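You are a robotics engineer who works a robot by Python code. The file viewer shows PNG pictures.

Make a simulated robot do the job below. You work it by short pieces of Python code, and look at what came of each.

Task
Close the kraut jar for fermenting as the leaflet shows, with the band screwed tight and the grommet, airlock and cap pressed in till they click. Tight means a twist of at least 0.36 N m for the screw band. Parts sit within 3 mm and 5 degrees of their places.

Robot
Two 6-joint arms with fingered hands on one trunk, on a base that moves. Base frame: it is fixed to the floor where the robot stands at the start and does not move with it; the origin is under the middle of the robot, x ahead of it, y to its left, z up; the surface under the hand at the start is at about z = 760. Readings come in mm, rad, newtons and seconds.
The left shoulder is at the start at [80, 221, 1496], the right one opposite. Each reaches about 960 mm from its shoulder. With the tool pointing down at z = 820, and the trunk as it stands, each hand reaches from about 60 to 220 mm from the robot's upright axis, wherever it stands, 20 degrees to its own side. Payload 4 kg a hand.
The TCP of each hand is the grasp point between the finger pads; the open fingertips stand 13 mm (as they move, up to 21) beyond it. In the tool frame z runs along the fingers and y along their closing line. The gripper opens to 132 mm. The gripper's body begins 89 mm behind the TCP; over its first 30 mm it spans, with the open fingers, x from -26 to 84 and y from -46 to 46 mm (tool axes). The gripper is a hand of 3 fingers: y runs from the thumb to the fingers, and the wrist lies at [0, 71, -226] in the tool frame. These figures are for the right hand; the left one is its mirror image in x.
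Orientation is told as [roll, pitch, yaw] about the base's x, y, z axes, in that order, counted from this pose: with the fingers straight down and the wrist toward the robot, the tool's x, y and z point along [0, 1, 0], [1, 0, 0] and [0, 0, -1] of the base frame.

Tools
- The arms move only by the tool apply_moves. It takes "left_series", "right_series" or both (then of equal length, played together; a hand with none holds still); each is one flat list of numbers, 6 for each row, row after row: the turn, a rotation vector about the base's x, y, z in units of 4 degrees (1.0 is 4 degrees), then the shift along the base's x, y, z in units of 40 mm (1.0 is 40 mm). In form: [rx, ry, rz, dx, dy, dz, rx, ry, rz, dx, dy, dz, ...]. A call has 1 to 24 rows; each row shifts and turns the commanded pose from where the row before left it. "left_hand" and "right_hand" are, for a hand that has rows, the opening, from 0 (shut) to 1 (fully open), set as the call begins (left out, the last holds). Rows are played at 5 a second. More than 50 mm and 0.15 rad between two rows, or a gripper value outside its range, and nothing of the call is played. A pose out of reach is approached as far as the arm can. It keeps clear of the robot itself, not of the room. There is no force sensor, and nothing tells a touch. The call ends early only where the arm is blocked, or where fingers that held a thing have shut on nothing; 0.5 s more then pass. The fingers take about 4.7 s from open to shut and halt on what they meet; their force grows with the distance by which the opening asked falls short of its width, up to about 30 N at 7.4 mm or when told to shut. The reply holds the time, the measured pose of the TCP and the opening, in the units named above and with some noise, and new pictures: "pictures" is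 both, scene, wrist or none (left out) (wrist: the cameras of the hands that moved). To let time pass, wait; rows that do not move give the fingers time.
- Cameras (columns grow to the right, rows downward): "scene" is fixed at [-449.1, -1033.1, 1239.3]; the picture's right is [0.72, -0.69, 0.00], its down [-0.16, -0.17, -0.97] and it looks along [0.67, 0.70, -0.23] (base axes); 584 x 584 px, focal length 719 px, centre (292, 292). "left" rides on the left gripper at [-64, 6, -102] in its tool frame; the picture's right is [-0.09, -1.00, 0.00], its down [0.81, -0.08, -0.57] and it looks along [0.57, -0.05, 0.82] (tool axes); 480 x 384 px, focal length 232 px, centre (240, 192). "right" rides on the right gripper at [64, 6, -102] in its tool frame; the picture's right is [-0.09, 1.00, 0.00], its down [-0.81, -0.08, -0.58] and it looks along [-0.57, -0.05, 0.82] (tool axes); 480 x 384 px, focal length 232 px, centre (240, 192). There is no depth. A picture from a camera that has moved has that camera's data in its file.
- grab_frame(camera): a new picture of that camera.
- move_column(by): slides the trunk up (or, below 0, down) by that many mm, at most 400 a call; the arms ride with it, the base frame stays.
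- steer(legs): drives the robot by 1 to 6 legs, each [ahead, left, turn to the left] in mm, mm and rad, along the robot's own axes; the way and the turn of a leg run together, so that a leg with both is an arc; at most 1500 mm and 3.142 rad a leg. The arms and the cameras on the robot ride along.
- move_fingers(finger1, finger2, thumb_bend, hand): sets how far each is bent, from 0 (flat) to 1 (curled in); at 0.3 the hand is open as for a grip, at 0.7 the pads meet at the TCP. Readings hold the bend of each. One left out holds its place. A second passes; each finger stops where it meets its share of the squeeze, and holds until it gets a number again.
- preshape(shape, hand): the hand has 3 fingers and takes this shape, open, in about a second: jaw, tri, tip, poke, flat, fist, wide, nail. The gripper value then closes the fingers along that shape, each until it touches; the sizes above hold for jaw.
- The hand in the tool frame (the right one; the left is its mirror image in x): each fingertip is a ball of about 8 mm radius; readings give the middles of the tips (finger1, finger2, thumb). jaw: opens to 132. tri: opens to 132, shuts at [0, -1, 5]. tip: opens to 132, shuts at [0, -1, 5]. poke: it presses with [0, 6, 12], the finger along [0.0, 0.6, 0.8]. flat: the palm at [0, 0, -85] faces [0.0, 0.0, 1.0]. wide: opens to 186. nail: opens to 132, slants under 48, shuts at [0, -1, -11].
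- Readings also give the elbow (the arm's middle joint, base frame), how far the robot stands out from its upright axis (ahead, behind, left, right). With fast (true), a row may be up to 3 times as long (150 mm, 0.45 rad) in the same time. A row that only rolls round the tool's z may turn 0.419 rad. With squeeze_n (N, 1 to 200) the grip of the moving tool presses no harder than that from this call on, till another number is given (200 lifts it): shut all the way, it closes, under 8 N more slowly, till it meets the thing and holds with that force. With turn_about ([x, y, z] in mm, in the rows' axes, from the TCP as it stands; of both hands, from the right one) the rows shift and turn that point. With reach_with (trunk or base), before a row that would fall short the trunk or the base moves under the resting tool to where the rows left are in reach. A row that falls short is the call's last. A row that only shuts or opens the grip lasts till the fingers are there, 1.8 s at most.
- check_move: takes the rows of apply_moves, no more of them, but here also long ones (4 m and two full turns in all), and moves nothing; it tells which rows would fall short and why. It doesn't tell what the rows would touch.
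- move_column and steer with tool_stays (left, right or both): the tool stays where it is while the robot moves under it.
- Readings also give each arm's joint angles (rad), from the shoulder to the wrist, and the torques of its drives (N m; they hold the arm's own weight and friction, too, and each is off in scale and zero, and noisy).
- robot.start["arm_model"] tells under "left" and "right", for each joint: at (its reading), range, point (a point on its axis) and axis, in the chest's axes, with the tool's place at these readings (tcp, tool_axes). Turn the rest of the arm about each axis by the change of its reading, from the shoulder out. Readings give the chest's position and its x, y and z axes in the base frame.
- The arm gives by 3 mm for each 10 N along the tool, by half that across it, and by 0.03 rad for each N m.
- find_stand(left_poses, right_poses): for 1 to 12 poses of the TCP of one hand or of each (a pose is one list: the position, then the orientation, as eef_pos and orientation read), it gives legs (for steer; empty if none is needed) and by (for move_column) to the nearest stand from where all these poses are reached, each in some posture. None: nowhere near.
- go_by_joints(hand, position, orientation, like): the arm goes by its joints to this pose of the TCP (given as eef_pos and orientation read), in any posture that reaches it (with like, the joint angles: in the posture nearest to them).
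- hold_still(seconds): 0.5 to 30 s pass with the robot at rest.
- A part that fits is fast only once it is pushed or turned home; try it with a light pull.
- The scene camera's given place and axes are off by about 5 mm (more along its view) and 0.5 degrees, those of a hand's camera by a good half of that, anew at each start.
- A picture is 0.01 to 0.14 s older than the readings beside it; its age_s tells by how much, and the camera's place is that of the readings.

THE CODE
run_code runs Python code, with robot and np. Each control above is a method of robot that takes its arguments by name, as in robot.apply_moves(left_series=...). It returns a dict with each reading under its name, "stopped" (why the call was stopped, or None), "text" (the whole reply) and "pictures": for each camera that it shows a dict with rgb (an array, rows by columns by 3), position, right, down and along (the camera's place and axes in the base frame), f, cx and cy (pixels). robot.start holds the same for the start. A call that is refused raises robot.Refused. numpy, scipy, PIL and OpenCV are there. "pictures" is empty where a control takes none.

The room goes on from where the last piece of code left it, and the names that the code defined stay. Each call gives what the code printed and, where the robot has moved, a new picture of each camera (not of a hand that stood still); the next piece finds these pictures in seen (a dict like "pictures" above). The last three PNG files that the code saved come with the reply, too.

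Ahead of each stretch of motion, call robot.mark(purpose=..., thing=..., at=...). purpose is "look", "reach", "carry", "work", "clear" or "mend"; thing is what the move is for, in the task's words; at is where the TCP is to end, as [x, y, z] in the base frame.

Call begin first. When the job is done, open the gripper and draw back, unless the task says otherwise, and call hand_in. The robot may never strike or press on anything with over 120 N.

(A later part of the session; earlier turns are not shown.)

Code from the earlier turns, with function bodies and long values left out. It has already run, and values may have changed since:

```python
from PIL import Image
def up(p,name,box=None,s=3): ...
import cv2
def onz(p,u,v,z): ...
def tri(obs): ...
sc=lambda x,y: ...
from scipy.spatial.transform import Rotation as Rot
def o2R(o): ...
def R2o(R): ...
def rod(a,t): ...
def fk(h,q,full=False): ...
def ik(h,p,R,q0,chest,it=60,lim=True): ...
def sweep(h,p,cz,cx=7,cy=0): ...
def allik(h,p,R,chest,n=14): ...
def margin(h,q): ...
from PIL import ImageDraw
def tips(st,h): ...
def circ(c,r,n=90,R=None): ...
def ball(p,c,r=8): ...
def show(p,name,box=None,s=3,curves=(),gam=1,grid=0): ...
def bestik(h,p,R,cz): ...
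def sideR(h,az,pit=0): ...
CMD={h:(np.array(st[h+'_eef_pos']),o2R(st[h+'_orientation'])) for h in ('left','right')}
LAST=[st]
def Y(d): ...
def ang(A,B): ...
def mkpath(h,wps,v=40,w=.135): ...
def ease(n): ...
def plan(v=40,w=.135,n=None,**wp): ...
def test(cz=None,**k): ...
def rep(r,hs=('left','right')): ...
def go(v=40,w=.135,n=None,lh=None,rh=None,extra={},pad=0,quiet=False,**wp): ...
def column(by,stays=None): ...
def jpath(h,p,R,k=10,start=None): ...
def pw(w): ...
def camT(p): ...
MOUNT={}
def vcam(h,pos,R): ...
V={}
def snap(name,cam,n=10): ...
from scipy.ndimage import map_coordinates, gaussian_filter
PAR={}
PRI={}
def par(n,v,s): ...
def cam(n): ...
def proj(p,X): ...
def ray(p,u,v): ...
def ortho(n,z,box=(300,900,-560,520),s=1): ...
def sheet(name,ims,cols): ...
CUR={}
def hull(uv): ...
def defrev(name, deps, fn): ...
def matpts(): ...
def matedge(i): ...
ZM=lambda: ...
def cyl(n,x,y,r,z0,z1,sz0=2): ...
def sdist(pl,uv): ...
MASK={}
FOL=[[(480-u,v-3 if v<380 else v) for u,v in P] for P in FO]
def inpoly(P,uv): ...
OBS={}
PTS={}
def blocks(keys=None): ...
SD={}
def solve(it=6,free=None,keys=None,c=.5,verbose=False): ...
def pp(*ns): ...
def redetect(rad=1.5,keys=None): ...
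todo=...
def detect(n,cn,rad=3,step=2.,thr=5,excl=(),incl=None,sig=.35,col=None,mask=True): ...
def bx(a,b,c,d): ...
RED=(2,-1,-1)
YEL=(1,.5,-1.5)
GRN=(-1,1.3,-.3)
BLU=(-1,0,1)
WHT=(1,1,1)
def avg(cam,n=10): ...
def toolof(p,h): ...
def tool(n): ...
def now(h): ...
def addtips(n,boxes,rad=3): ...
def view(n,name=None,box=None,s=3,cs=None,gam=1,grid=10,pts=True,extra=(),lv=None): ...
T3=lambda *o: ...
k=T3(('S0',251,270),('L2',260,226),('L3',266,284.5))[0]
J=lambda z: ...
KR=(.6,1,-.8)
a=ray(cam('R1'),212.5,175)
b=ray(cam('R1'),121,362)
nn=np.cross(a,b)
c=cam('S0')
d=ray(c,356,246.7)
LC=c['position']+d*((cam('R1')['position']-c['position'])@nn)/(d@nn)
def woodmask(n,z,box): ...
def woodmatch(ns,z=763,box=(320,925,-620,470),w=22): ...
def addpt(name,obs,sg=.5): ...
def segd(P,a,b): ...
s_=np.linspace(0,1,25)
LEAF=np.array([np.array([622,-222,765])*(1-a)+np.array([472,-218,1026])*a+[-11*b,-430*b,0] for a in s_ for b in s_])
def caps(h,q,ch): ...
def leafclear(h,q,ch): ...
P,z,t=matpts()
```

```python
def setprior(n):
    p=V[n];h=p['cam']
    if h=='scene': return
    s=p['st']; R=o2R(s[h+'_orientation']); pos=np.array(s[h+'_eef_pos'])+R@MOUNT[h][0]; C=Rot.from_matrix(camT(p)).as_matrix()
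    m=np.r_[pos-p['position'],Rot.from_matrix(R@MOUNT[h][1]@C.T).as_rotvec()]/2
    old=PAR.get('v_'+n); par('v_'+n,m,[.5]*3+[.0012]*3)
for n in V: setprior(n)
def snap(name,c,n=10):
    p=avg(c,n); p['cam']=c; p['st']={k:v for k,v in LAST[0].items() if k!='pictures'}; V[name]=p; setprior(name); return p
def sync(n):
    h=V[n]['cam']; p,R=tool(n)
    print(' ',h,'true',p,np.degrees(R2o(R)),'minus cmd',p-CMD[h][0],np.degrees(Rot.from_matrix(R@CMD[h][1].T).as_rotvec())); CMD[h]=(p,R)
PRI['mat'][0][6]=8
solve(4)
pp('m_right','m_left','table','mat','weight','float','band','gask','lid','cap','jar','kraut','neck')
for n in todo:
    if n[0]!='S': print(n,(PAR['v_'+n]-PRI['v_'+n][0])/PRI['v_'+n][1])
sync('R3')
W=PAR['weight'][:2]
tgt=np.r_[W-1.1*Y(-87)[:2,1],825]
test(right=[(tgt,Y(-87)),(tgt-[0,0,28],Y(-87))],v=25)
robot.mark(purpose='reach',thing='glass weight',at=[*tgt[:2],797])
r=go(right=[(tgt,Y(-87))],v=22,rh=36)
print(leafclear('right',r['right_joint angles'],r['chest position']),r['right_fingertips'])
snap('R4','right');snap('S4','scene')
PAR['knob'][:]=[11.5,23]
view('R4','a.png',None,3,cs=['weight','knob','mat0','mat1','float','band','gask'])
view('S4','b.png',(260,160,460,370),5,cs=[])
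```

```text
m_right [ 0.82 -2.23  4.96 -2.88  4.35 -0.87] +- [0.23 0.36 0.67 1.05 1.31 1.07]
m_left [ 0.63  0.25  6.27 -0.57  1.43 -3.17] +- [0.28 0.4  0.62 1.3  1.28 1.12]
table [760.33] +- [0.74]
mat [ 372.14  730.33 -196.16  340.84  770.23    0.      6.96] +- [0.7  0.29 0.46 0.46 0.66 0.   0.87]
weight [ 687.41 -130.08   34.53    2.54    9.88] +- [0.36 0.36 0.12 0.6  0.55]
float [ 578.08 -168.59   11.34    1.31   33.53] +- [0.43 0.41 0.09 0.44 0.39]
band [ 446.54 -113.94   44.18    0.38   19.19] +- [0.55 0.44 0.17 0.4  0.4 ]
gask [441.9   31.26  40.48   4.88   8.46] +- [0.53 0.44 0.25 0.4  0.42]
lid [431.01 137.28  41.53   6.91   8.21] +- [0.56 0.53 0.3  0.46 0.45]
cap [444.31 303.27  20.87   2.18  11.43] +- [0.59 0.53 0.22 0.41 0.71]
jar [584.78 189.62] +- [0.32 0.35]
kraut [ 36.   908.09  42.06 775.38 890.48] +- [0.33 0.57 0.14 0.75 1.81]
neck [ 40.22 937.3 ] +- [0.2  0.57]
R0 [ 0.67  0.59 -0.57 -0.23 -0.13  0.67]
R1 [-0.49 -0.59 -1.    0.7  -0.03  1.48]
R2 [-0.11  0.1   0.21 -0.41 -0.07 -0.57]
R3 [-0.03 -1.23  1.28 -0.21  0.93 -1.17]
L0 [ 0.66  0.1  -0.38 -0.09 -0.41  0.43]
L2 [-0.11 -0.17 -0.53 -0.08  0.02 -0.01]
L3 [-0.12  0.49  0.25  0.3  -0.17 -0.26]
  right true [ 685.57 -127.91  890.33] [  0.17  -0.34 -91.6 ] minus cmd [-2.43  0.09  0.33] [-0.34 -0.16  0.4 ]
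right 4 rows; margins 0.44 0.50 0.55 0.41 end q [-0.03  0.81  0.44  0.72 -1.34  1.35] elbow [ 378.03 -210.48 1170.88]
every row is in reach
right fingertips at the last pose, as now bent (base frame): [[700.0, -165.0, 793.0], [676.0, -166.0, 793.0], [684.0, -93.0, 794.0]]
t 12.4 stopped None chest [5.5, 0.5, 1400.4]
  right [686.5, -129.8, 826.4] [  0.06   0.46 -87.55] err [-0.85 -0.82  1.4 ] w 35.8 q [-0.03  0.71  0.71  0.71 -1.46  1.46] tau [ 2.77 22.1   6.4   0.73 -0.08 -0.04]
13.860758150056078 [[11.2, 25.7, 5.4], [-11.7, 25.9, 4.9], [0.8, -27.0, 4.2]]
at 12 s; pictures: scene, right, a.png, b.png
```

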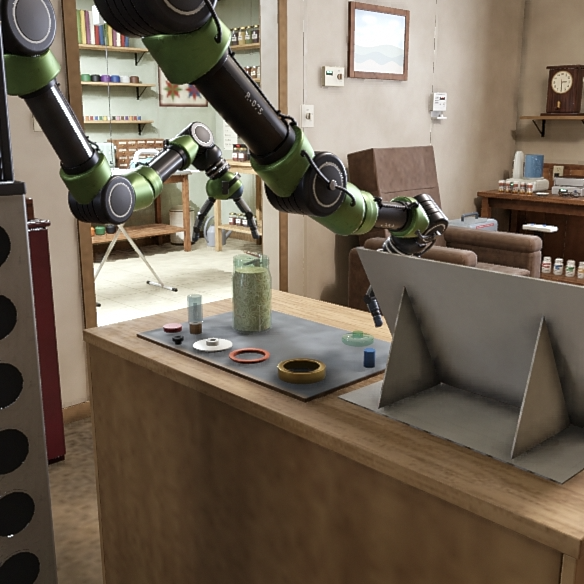

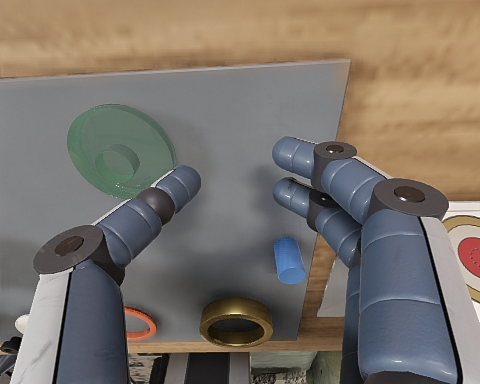

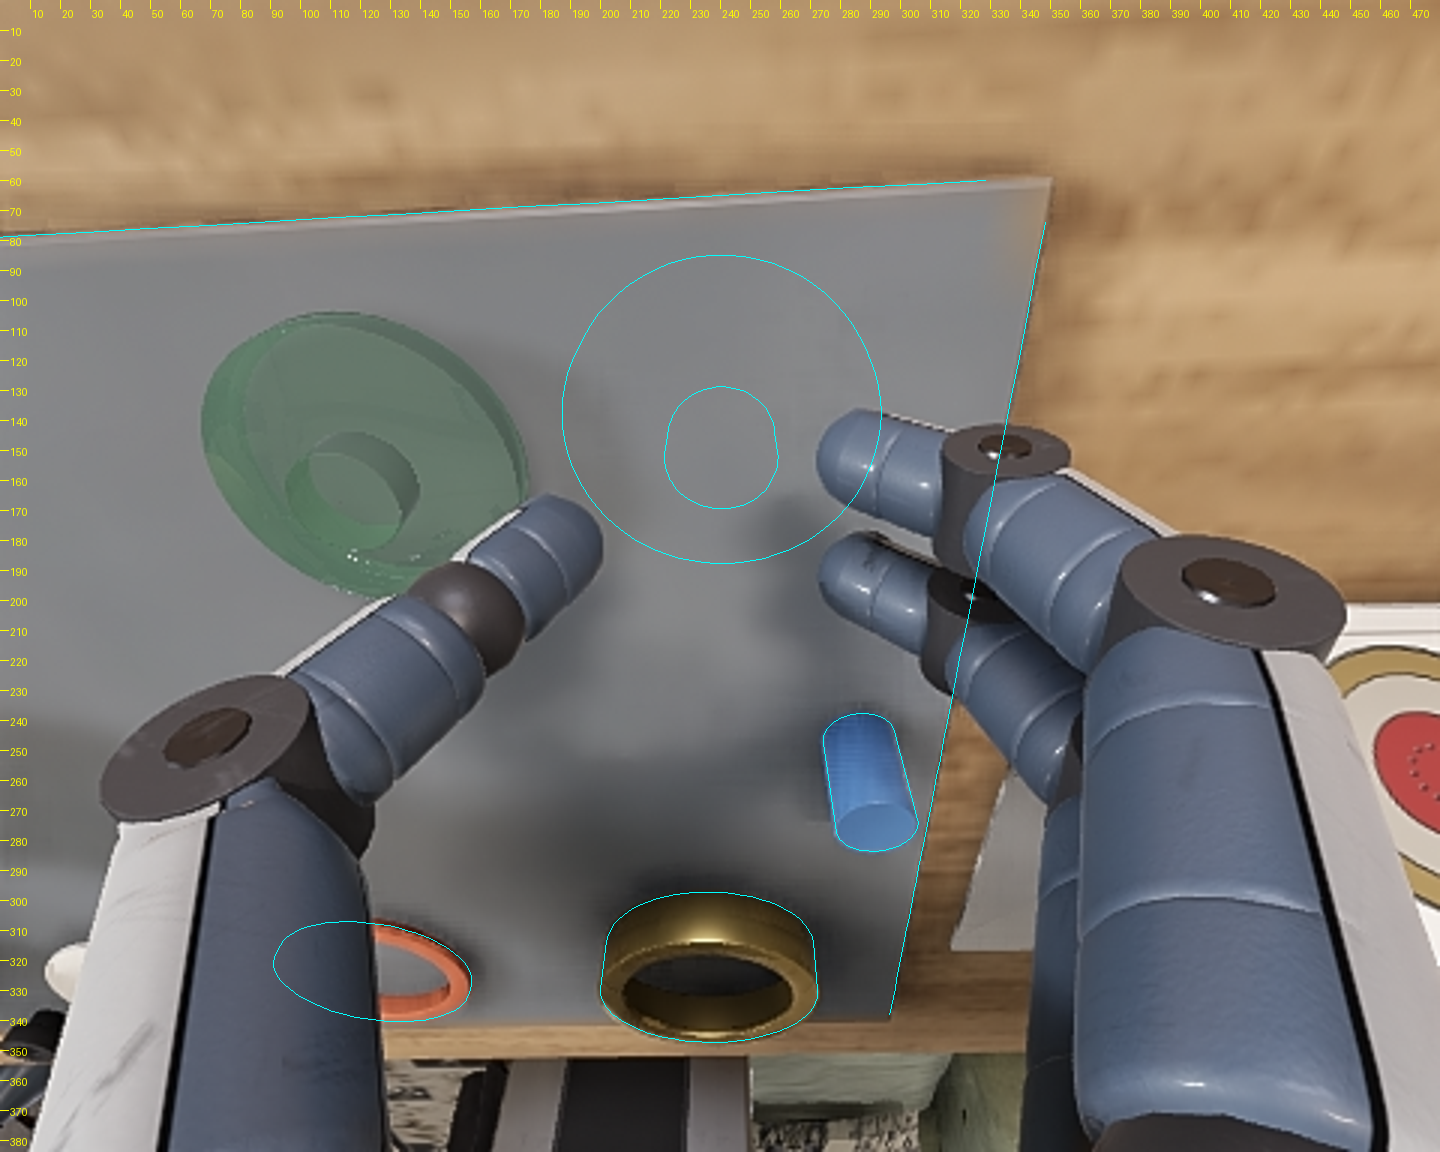

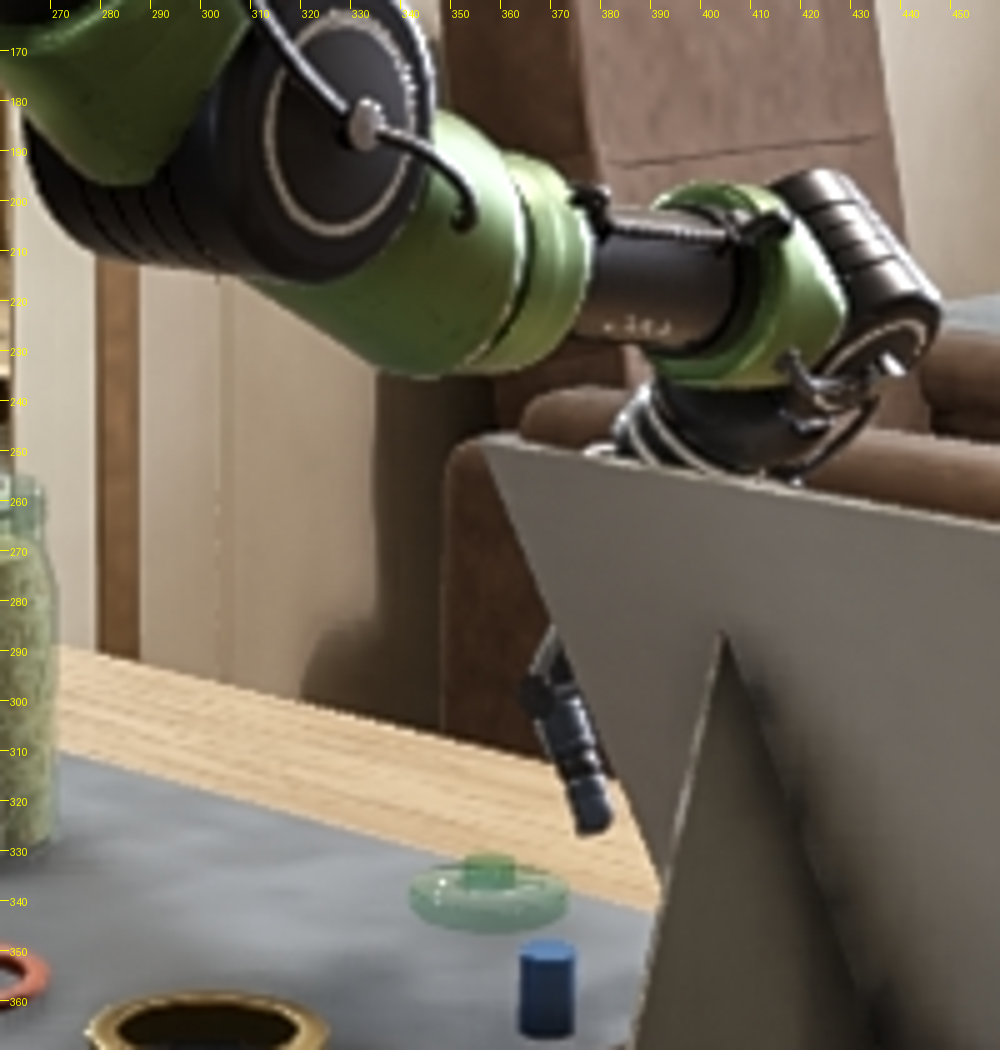

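```python
print(LAST[0]['text'][:300])
F36=[[(0,384),(30,250),(85,220),(135,188),(180,160),(205,175),(200,198),(160,240),(122,285),(135,384)],[(340,384),(345,270),(305,225),(268,200),(266,140),(290,130),(360,140),(455,185),(480,384)]]
MASK['R4']=F36
X=T3(('R4',122,151),('S4',357.5,339.5)); print(X)
par('w2',X[0][:2],[10,10])
defrev('w2',['w2','weight','mat'],lambda: [([*PAR['w2'],ZM()+PAR['weight'][k]],PAR['weight'][2]) for k in(3,4)])
par('knob',[11.5,23,13],[2,3,3])
defrev('knob',['w2','knob','mat'],lambda: [([*PAR['w2'],ZM()+PAR['knob'][k]],PAR['knob'][0]) for k in(1,2)])
COL={'band':YEL,'gask':RED,'cap':RED,'weight':GRN,'w2':GRN,'float':BLU}
def det(n,cs,rad=2):
    for cn in cs: detect(n,cn,rad,step=5 if cn[:3]=='mat' else 2,col=COL.get(cn),thr=3)
for rad in(4,2):
    det('R4',['mat0','mat1','mat3','w2','float','band','gask'],rad); det('S4',['w2'],rad)
    detect('R4','knob',2,thr=1.5); detect('S4','knob',1.5,col=GRN,thr=1.5)
    solve(3,free=['w2','v_R4','knob'])
solve(3)
pp('m_right','table','mat','weight','w2','knob')
sync('R4')
d=np.abs(V['S4']['rgb'].astype(float)-V['S0']['rgb'].astype(float)*V['S4']['rgb'][400:].mean()/V['S0']['rgb'][400:].mean())
Image.fromarray(np.clip(d*4,0,255).astype(np.uint8)).crop((120,220,584,500)).resize((464*3,280*3)).save('b.png')
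sheet('a.png',[view('R4',box=(55,90,195,210),s=6),view('S4',box=(335,320,385,372),s=12)],2)
for yw in(-87,-75,-65):
    o=[]
    for z in(980,950,920,890,860,830,798,790):
        q=bestik('right',[*PAR['w2'],z-3],Y(yw),1400); o.append(None if q is None else (round(leafclear('right',q,[5,0,1400])),round(q[3],2)))
    print(yw,[('%d/%.2f'%x if x else '-') for x in o])
```

```text
time_s: 12.4
left_eef_pos: [644.8, 354.9, 961.2]
left_orientation: [-0.001, -0.001, 2.532]
left_width: 131.9
left_shape: jaw
left_bend: [0.3, 0.3, 0.3]
left_fingertips: [[-12.1, 73.9, 4.9], [12.0, 74.0, 4.8], [-0.2, -74.5, 3.7]]
left_joint angles: [0.335, 0.471, 0.0, 1.518, 0.548, -1.536, 2.306]
lef
(array([683.26, -46.64, 774.59]), [array([-0.9,  0.7]), array([0.3, 0.2])])
m_right [ 0.98 -2.31  5.01 -3.23  3.45 -1.17] +- [0.21 0.35 0.62 0.92 1.15 1.  ]
table [760.55] +- [0.71]
mat [ 372.49  730.25 -195.9   340.93  770.51    0.      6.88] +- [0.66 0.28 0.39 0.45 0.63 0.   0.85]
weight [ 687.33 -129.97   34.39    1.46   10.14] +- [0.32 0.31 0.1  0.37 0.35]
w2 [681.48 -47.55] +- [0.33 0.36]
knob [12.02 21.56 12.31] +- [0.19 0.4  0.44]
  right true [ 686.76 -128.88  825.92] [ -0.03   0.54 -87.52] minus cmd [-0.59  0.1   0.92] [ 0.54  0.06 -0.52]
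-87 ['79/1.16', '67/1.10', '58/1.02', '50/0.93', '45/0.82', '42/0.67', '50/0.40', '-']
-75 ['87/1.07', '76/1.00', '67/0.92', '60/0.82', '57/0.69', '60/0.48', '-', '-']
-65 ['97/0.98', '87/0.91', '78/0.82', '73/0.71', '73/0.53', '-', '-', '-']
at 12 s; pictures: b.png, a.png
```

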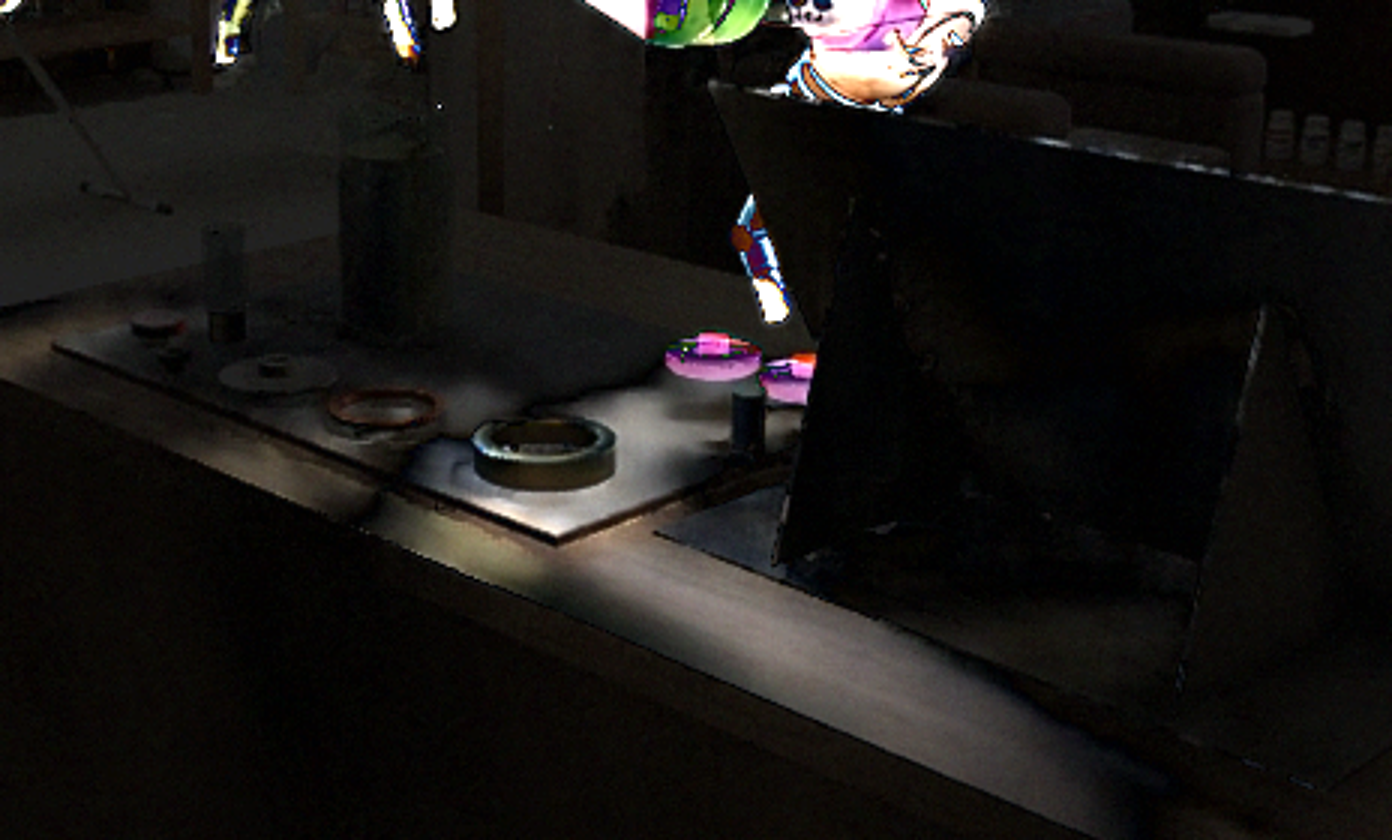

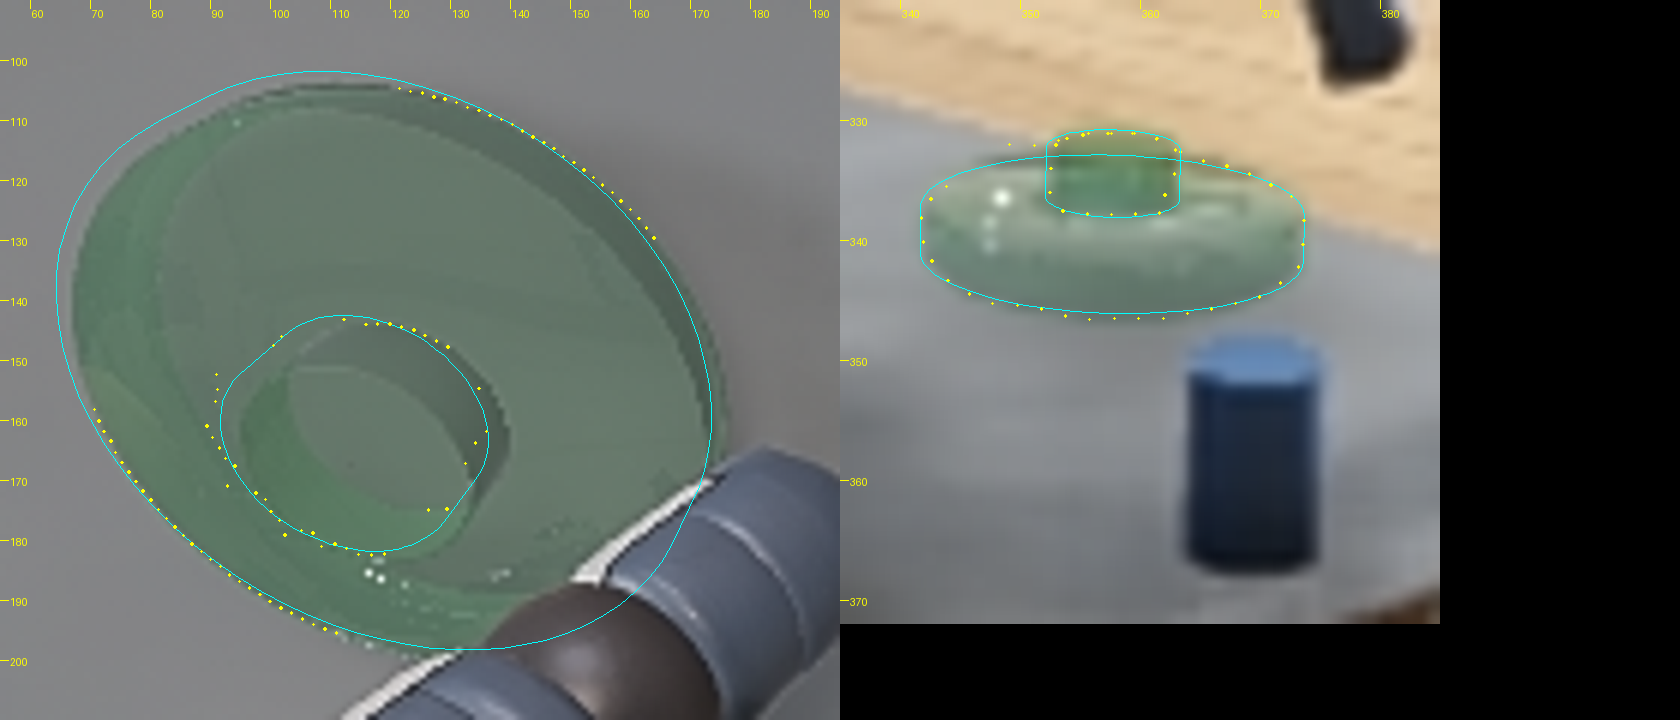

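```python
PAR['w2']+=[0,-1.8]
for rad in(4,2,1.5):
    det('R4',['w2'],rad); det('S4',['w2'],min(rad,2))
    detect('R4','knob',2,thr=1.5); detect('S4','knob',1.5,col=GRN,thr=1.5)
    solve(4,free=['w2','v_R4','knob','weight'])
pp('weight','w2','knob')
sheet('a.png',[view('R4',box=(55,90,195,210),s=6),view('S4',box=(335,320,385,372),s=12)],2)
Rw=Y(-90)
tgt=np.r_[PAR['w2']-1.1*Rw[:2,1],814]
robot.mark(purpose='reach',thing='glass weight',at=[*tgt[:2],796])
r=go(right=[(tgt+[0,-18,8],Rw),(tgt,Rw)],v=25)
snap('R5','right');snap('S5','scene');MASK['R5']=F36
for rad in(3,2):
    det('R5',['mat0','mat1','mat3','w2','float','band','gask'],rad); detect('R5','knob',2,thr=1.5)
    solve(4,free=['w2','v_R4','v_R5','knob','weight'])
pp('w2','knob');sync('R5')
view('R5','b.png',None,3)
```

```text
weight [ 687.44 -129.93   34.31    1.45   10.91] +- [0.09 0.09 0.08 0.27 0.25]
w2 [680.28 -49.15] +- [0.12 0.18]
knob [11.57 22.05 10.8 ] +- [0.13 0.31 0.4 ]
t 13.6 stopped None chest [5.6, 1.1, 1400.9]
  right [679.6, -49.0, 814.3] [ -0.29  -0.17 -89.67] err [-0.68 -0.95  0.3 ] w 35.9 q [-0.17  0.73  0.64  0.71 -1.31  1.56] tau [ 1.63 21.92  6.43  0.77  0.05 -0.15]
w2 [680.16 -49.42] +- [0.1  0.13]
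knob [11.62 22.31 10.91] +- [0.1  0.27 0.33]
  right true [680.17 -48.98 813.92] [ -0.3   -0.24 -89.68] minus cmd [-0.11 -0.92 -0.08] [-0.24  0.3   0.32]
at 14 s; pictures: scene, right, a.png, b.png
```

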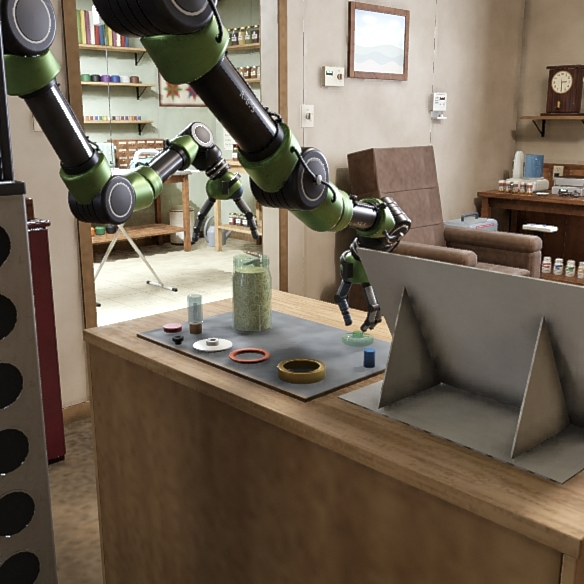

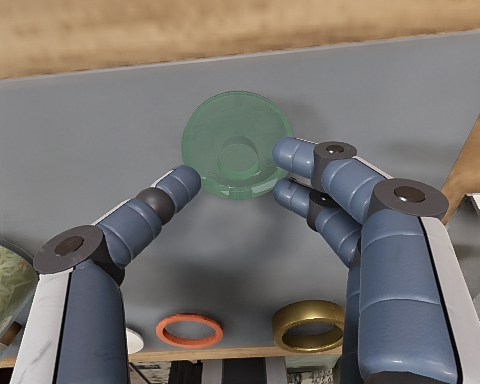

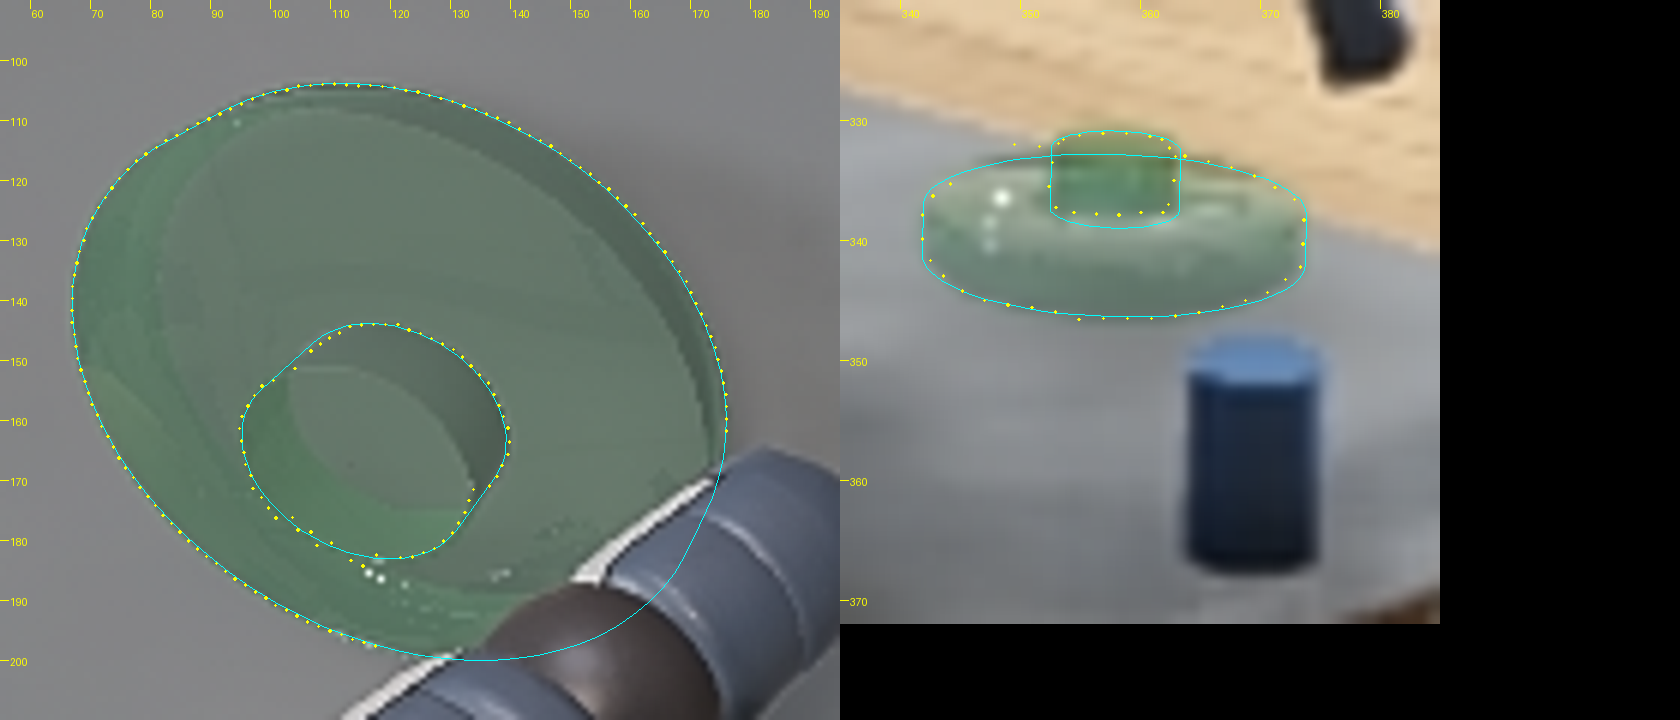

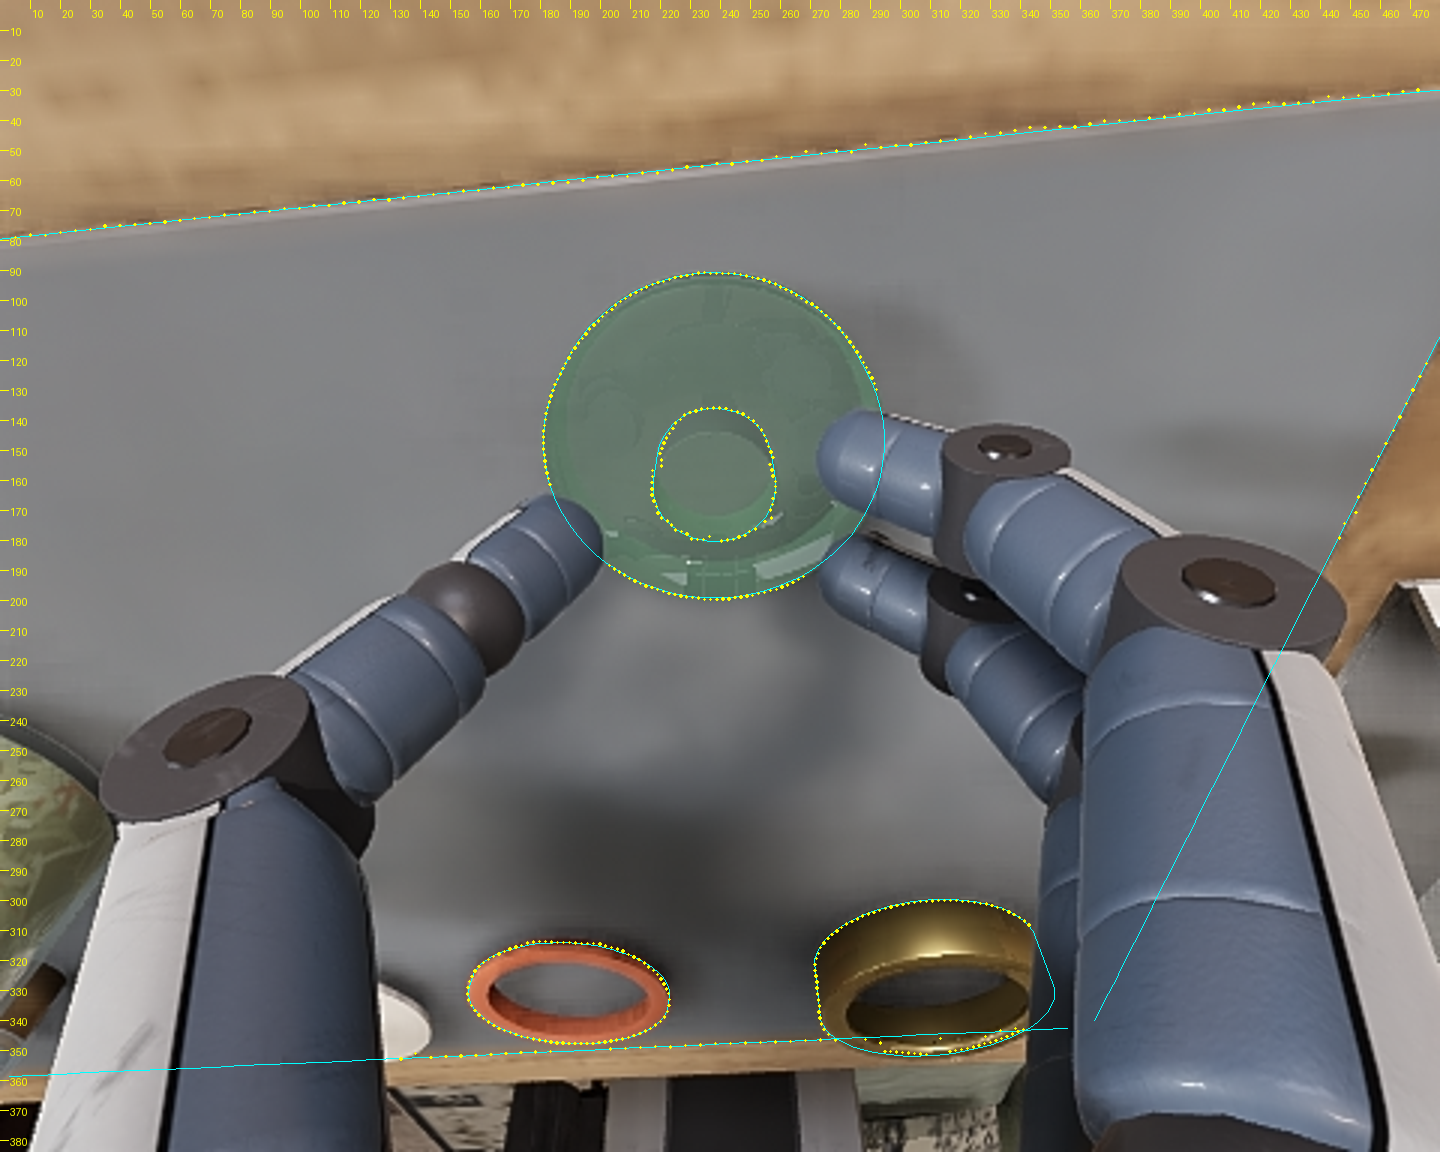

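```python
def grip(h,mm,sq=None,n=1):
    kw={h+'_series':[0.]*6*n,h+'_hand':mm/132}
    if sq: kw['squeeze_n']=sq
    r=robot.apply_moves(**kw); rep(r,[h]); print('  tips',r[h+'_fingertips'],r[h+'_bend']); return r
tgt=np.r_[PAR['w2']-1.1*Rw[:2,1],795.6]
r=go(right=[(tgt,Rw)],v=10)
r=grip('right',0,15)
snap('R6','right')
F20=[[(0,384),(40,250),(95,215),(150,188),(195,160),(222,175),(218,198),(175,240),(130,285),(138,384)],[(335,384),(335,270),(290,225),(250,200),(248,140),(275,130),(345,140),(445,185),(480,384)]]
MASK['R6']=F20
view('R6','a.png',(120,80,380,280),5,cs=['w2','knob'])
```

```text
t 14.7 stopped None chest [4.7, 0.7, 1401.2]
  right [680.7, -47.7, 795.8] [  0.52   0.   -90.18] err [0.54 0.62 0.2 ] w 35.9 q [-0.17  0.76  0.52  0.73 -1.23  1.5 ] tau [ 1.68 21.13  5.49  0.66  0.06 -0.1 ]
t 16.2 stopped None chest [5.0, 0.9, 1401.2]
  right [680.4, -47.6, 795.3] [  0.4    0.   -90.18] err [ 0.24  0.72 -0.3 ] w 16.3 q [-0.17  0.76  0.52  0.73 -1.23  1.51] tau [ 2.21 22.1   5.17  0.56  0.03 -0.06]
  tips [[12.3, 16.2, 5.1], [-11.7, 16.0, 5.7], [0.0, -16.4, 3.6]] [0.66, 0.65, 0.65]
at 16 s; pictures: scene, right, a.png
```

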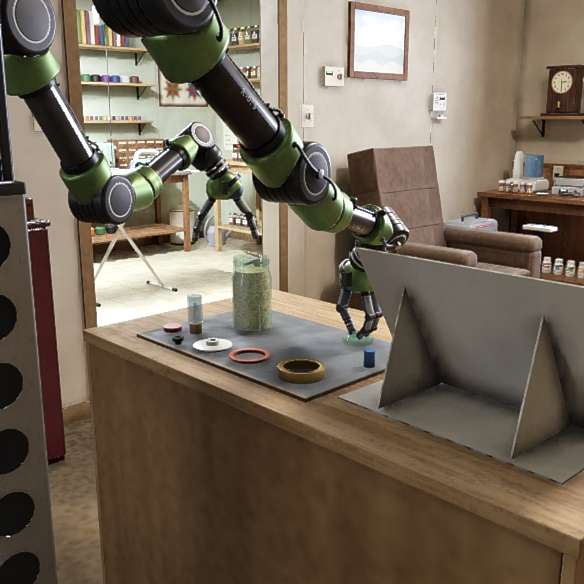

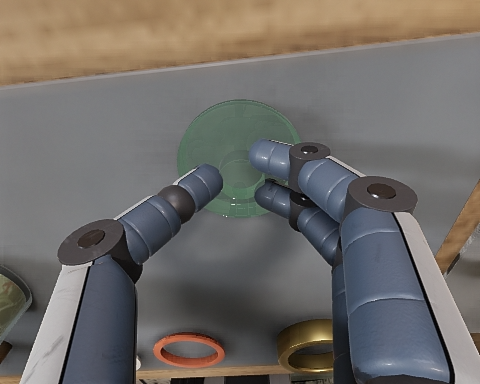

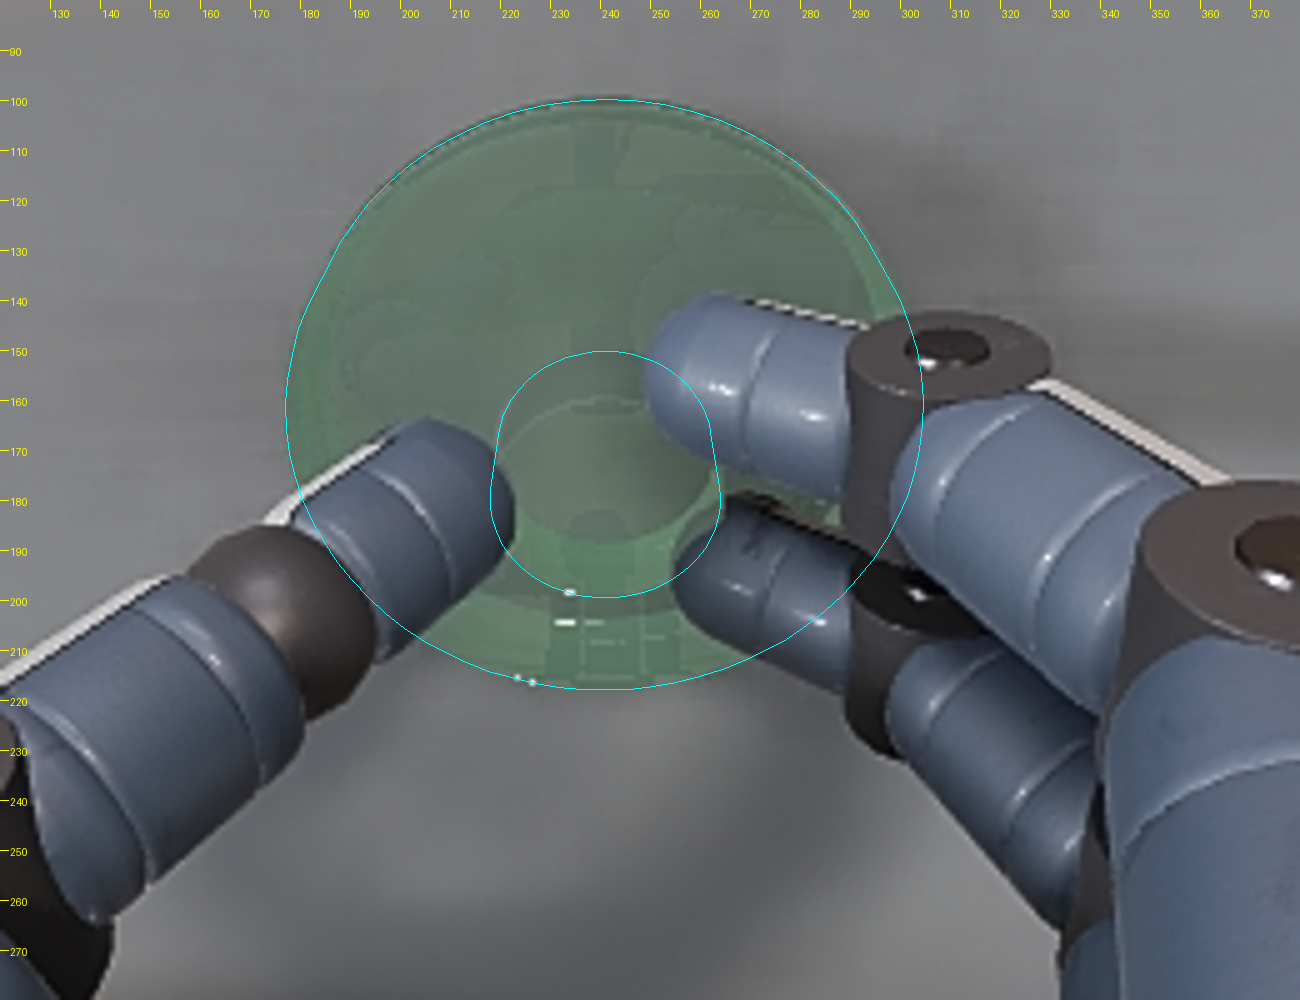

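```python
def toolcam(n):
    p=cam(n); x,R=tool(n); q=dict(p); q['position']=R.T@(p['position']-x)
    for k in('right','down','along'): q[k]=R.T@p[k]
    return q
def onx(n,u,v,x):
    p=toolcam(n); d=ray(p,u,v); return p['position']+d*(x-p['position'][0])/d[0]
for n,a in (('R6',[(309.5,151,21),(176,204.5,0),(385,193,23),(92,240,12)]),('R5',[(335,150.5,21),(155.5,206,0),(409,198,23),(69,248,12)]),('R3',[(357,150.5,21),(137,209,0),(432,200,23),(51,256,12)]),('R0',[(420,150,21),(456,205,23),(45,259,12)])):
    print(n,[onx(n,*b) for b in a],V[n]['st']['right_fingertips'])
snap('S6','scene')
x,R=tool('R6')
view('S6','a.png',(325,280,395,355),16,cs=[],gam=.7,extra=[ball(cam('S6'),x+R@t,r) for t,r in [(np.array(t),8) for t in LAST[0]['right_fingertips']]+[(onx('R6',176,204.5,0),8.5)]])
```

```text
R6 [array([ 21.  ,  30.67, -12.75]), array([  0.  , -27.92, -13.32]), array([ 23.  ,  42.73, -45.5 ]), array([ 12.  , -45.11, -44.68])] [[12.3, 16.2, 5.1], [-11.7, 16.0, 5.7], [0.0, -16.4, 3.6]]
R5 [array([ 21.  ,  40.08, -14.13]), array([  0.  , -37.48, -13.32]), array([ 23.  ,  47.38, -48.33]), array([ 12.  , -51.01, -47.5 ])] [[11.2, 25.7, 5.4], [-11.7, 25.9, 4.9], [0.8, -27.0, 4.2]]
R3 [array([ 21.  ,  47.79, -15.63]), array([  0.  , -45.72, -14.55]), array([ 23.  ,  52.19, -49.77]), array([ 12.  , -54.93, -50.31])] [[11.9, 36.0, 4.9], [-11.4, 35.5, 4.8], [-0.8, -37.4, 3.9]]
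R0 [array([ 21.  ,  68.63, -19.26]), array([ 23.  ,  56.2 , -52.26]), array([ 12.  , -56.09, -51.33])] [[12.0, 73.8, 5.1], [-12.1, 74.2, 4.8], [0.1, -75.3, 4.5]]
at 16 s; pictures: a.png
```

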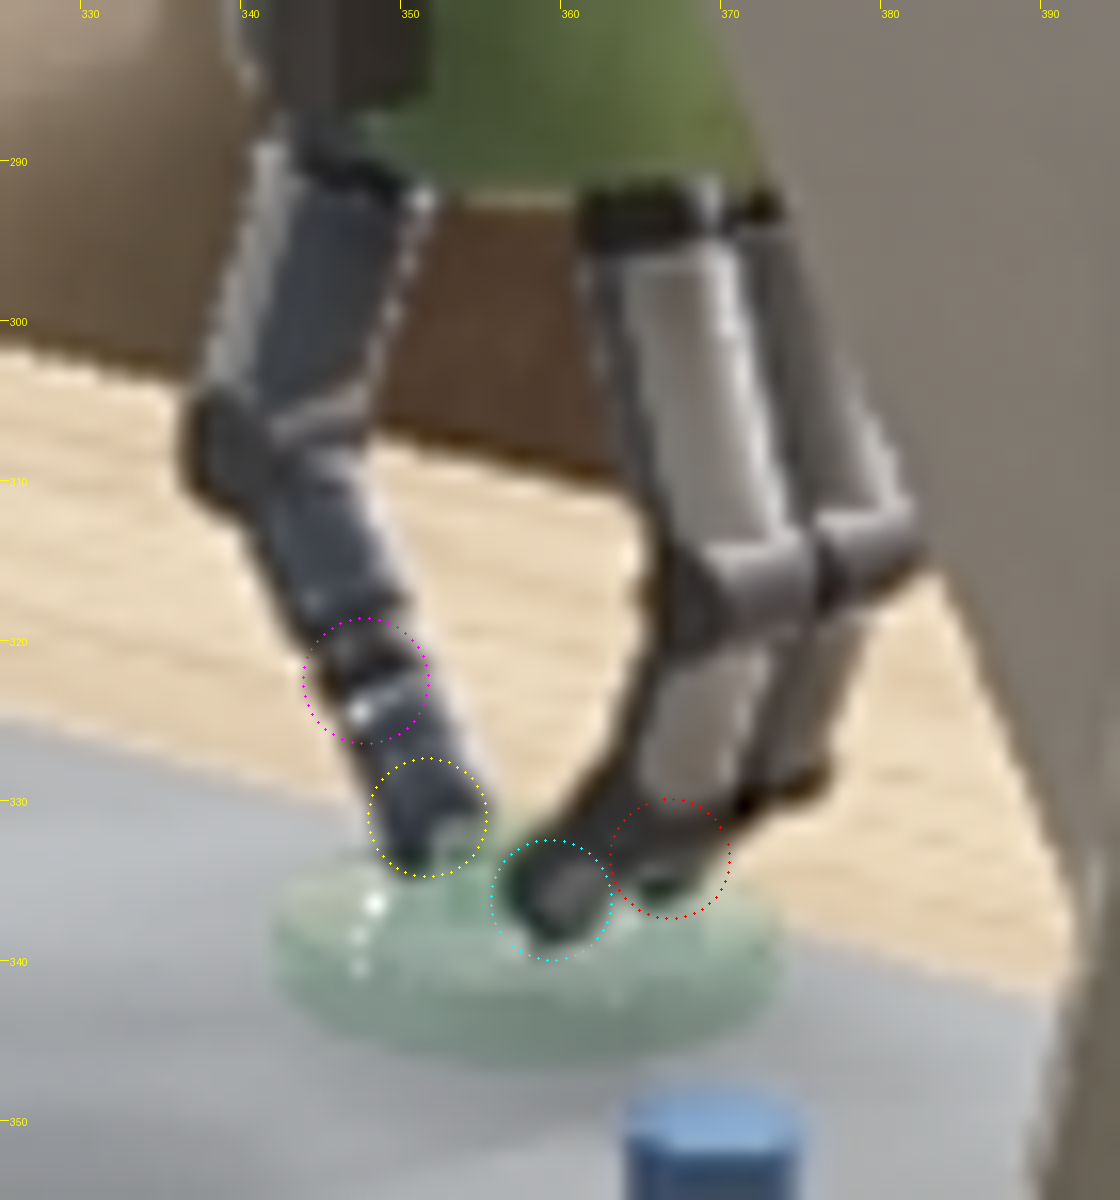

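```python
# held part: centre of its underside in the tool frame, and its tilt
def held(n,key):
    x,R=tool(n); v=PAR[key]; Rp=R@Rot.from_rotvec([v[3],v[4],0]).as_matrix()@np.diag([1,-1,-1.]); return x+R@v[:3],Rp
def defheld(n,key,name,deps,prof):
    def f():
        c,Rp=held(n,key); return [(c+Rp[:,2]*z,r,Rp) for r,z in prof()]
    defrev(name+n,[key,'v_'+n]+deps,f); return name+n
def inhand(key,n,c,s=(1.5,1.5,1.5,.04,.04)):
    x,R=tool(n); z=-R.T@[0,0,1.]; par(key,np.r_[R.T@(np.array(c)-x),-z[1],z[0]],s); print(key,PAR[key])
def where(n,key):
    c,Rp=held(n,key); print('  part',c,'tilt',np.degrees(Rp[:2,2]),'in hand',PAR[key][:3],np.degrees(PAR[key][3:]),'sd',SD.get(key)); return c,Rp
det('R6',['mat1','mat3','band','gask'],3); solve(3,free=['v_R6'])
inhand('hw','R6',[*PAR['w2'],ZM()]); sync('R6')
p0=CMD['right'][0]; jt=np.r_[PAR['jar']-(Rw@PAR['hw'][:3])[:2],977]
wp=[(p0+[0,0,25],Rw),(p0+[-12,35,130],Rw),(jt+[35,-90,12],Rw),(jt,Rw)]
test(right=wp,v=32)
robot.mark(purpose='carry',thing='glass weight',at=[*jt[:2],934])
r=go(right=wp,v=32)
snap('R7','right');snap('L7','left');snap('S7','scene');MASK['R7']=F20;MASK['L7']=FOL
c=defheld('R7','hw','hw',['weight'],lambda: [(PAR['weight'][2],PAR['weight'][k]) for k in(3,4)])
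view('R7','a.png',None,3,cs=[c,'kbody','neck','ktop','lid','mat1','mat2'])
view('L7','b.png',(180,230,360,384),6,cs=[c,'kbody','neck'])
```

```text
hw [-0.08  1.31 24.85  0.   -0.01]
  right true [680.07 -48.08 795.36] [  0.41  -0.06 -90.16] minus cmd [-0.09  0.24 -0.24] [-0.06 -0.41 -0.16]
right 12 rows; margins 0.57 0.62 0.53 0.46 0.42 0.40 0.39 0.40 0.43 0.47 0.52 0.55 end q [-0.59  0.7   1.17  0.57 -1.46  2.22] elbow [ 305.29  -68.49 1141.22]
every row is in reach
right fingertips at the last pose, as now bent (base frame): [[597.0, 176.0, 972.0], [573.0, 175.0, 972.0], [585.0, 207.0, 973.0]]
t 19.2 stopped None chest [4.7, 1.2, 1401.6]
  right [583.3, 191.1, 977.4] [  0.     0.   -90.18] err [-1.6   0.02  0.4 ] w 16.2 q [-0.6   0.69  1.2   0.56 -1.46  2.23] tau [ 1.97 22.89  7.36  0.77  0.35 -0.16]
at 19 s; pictures: scene, right, a.png, b.png
```

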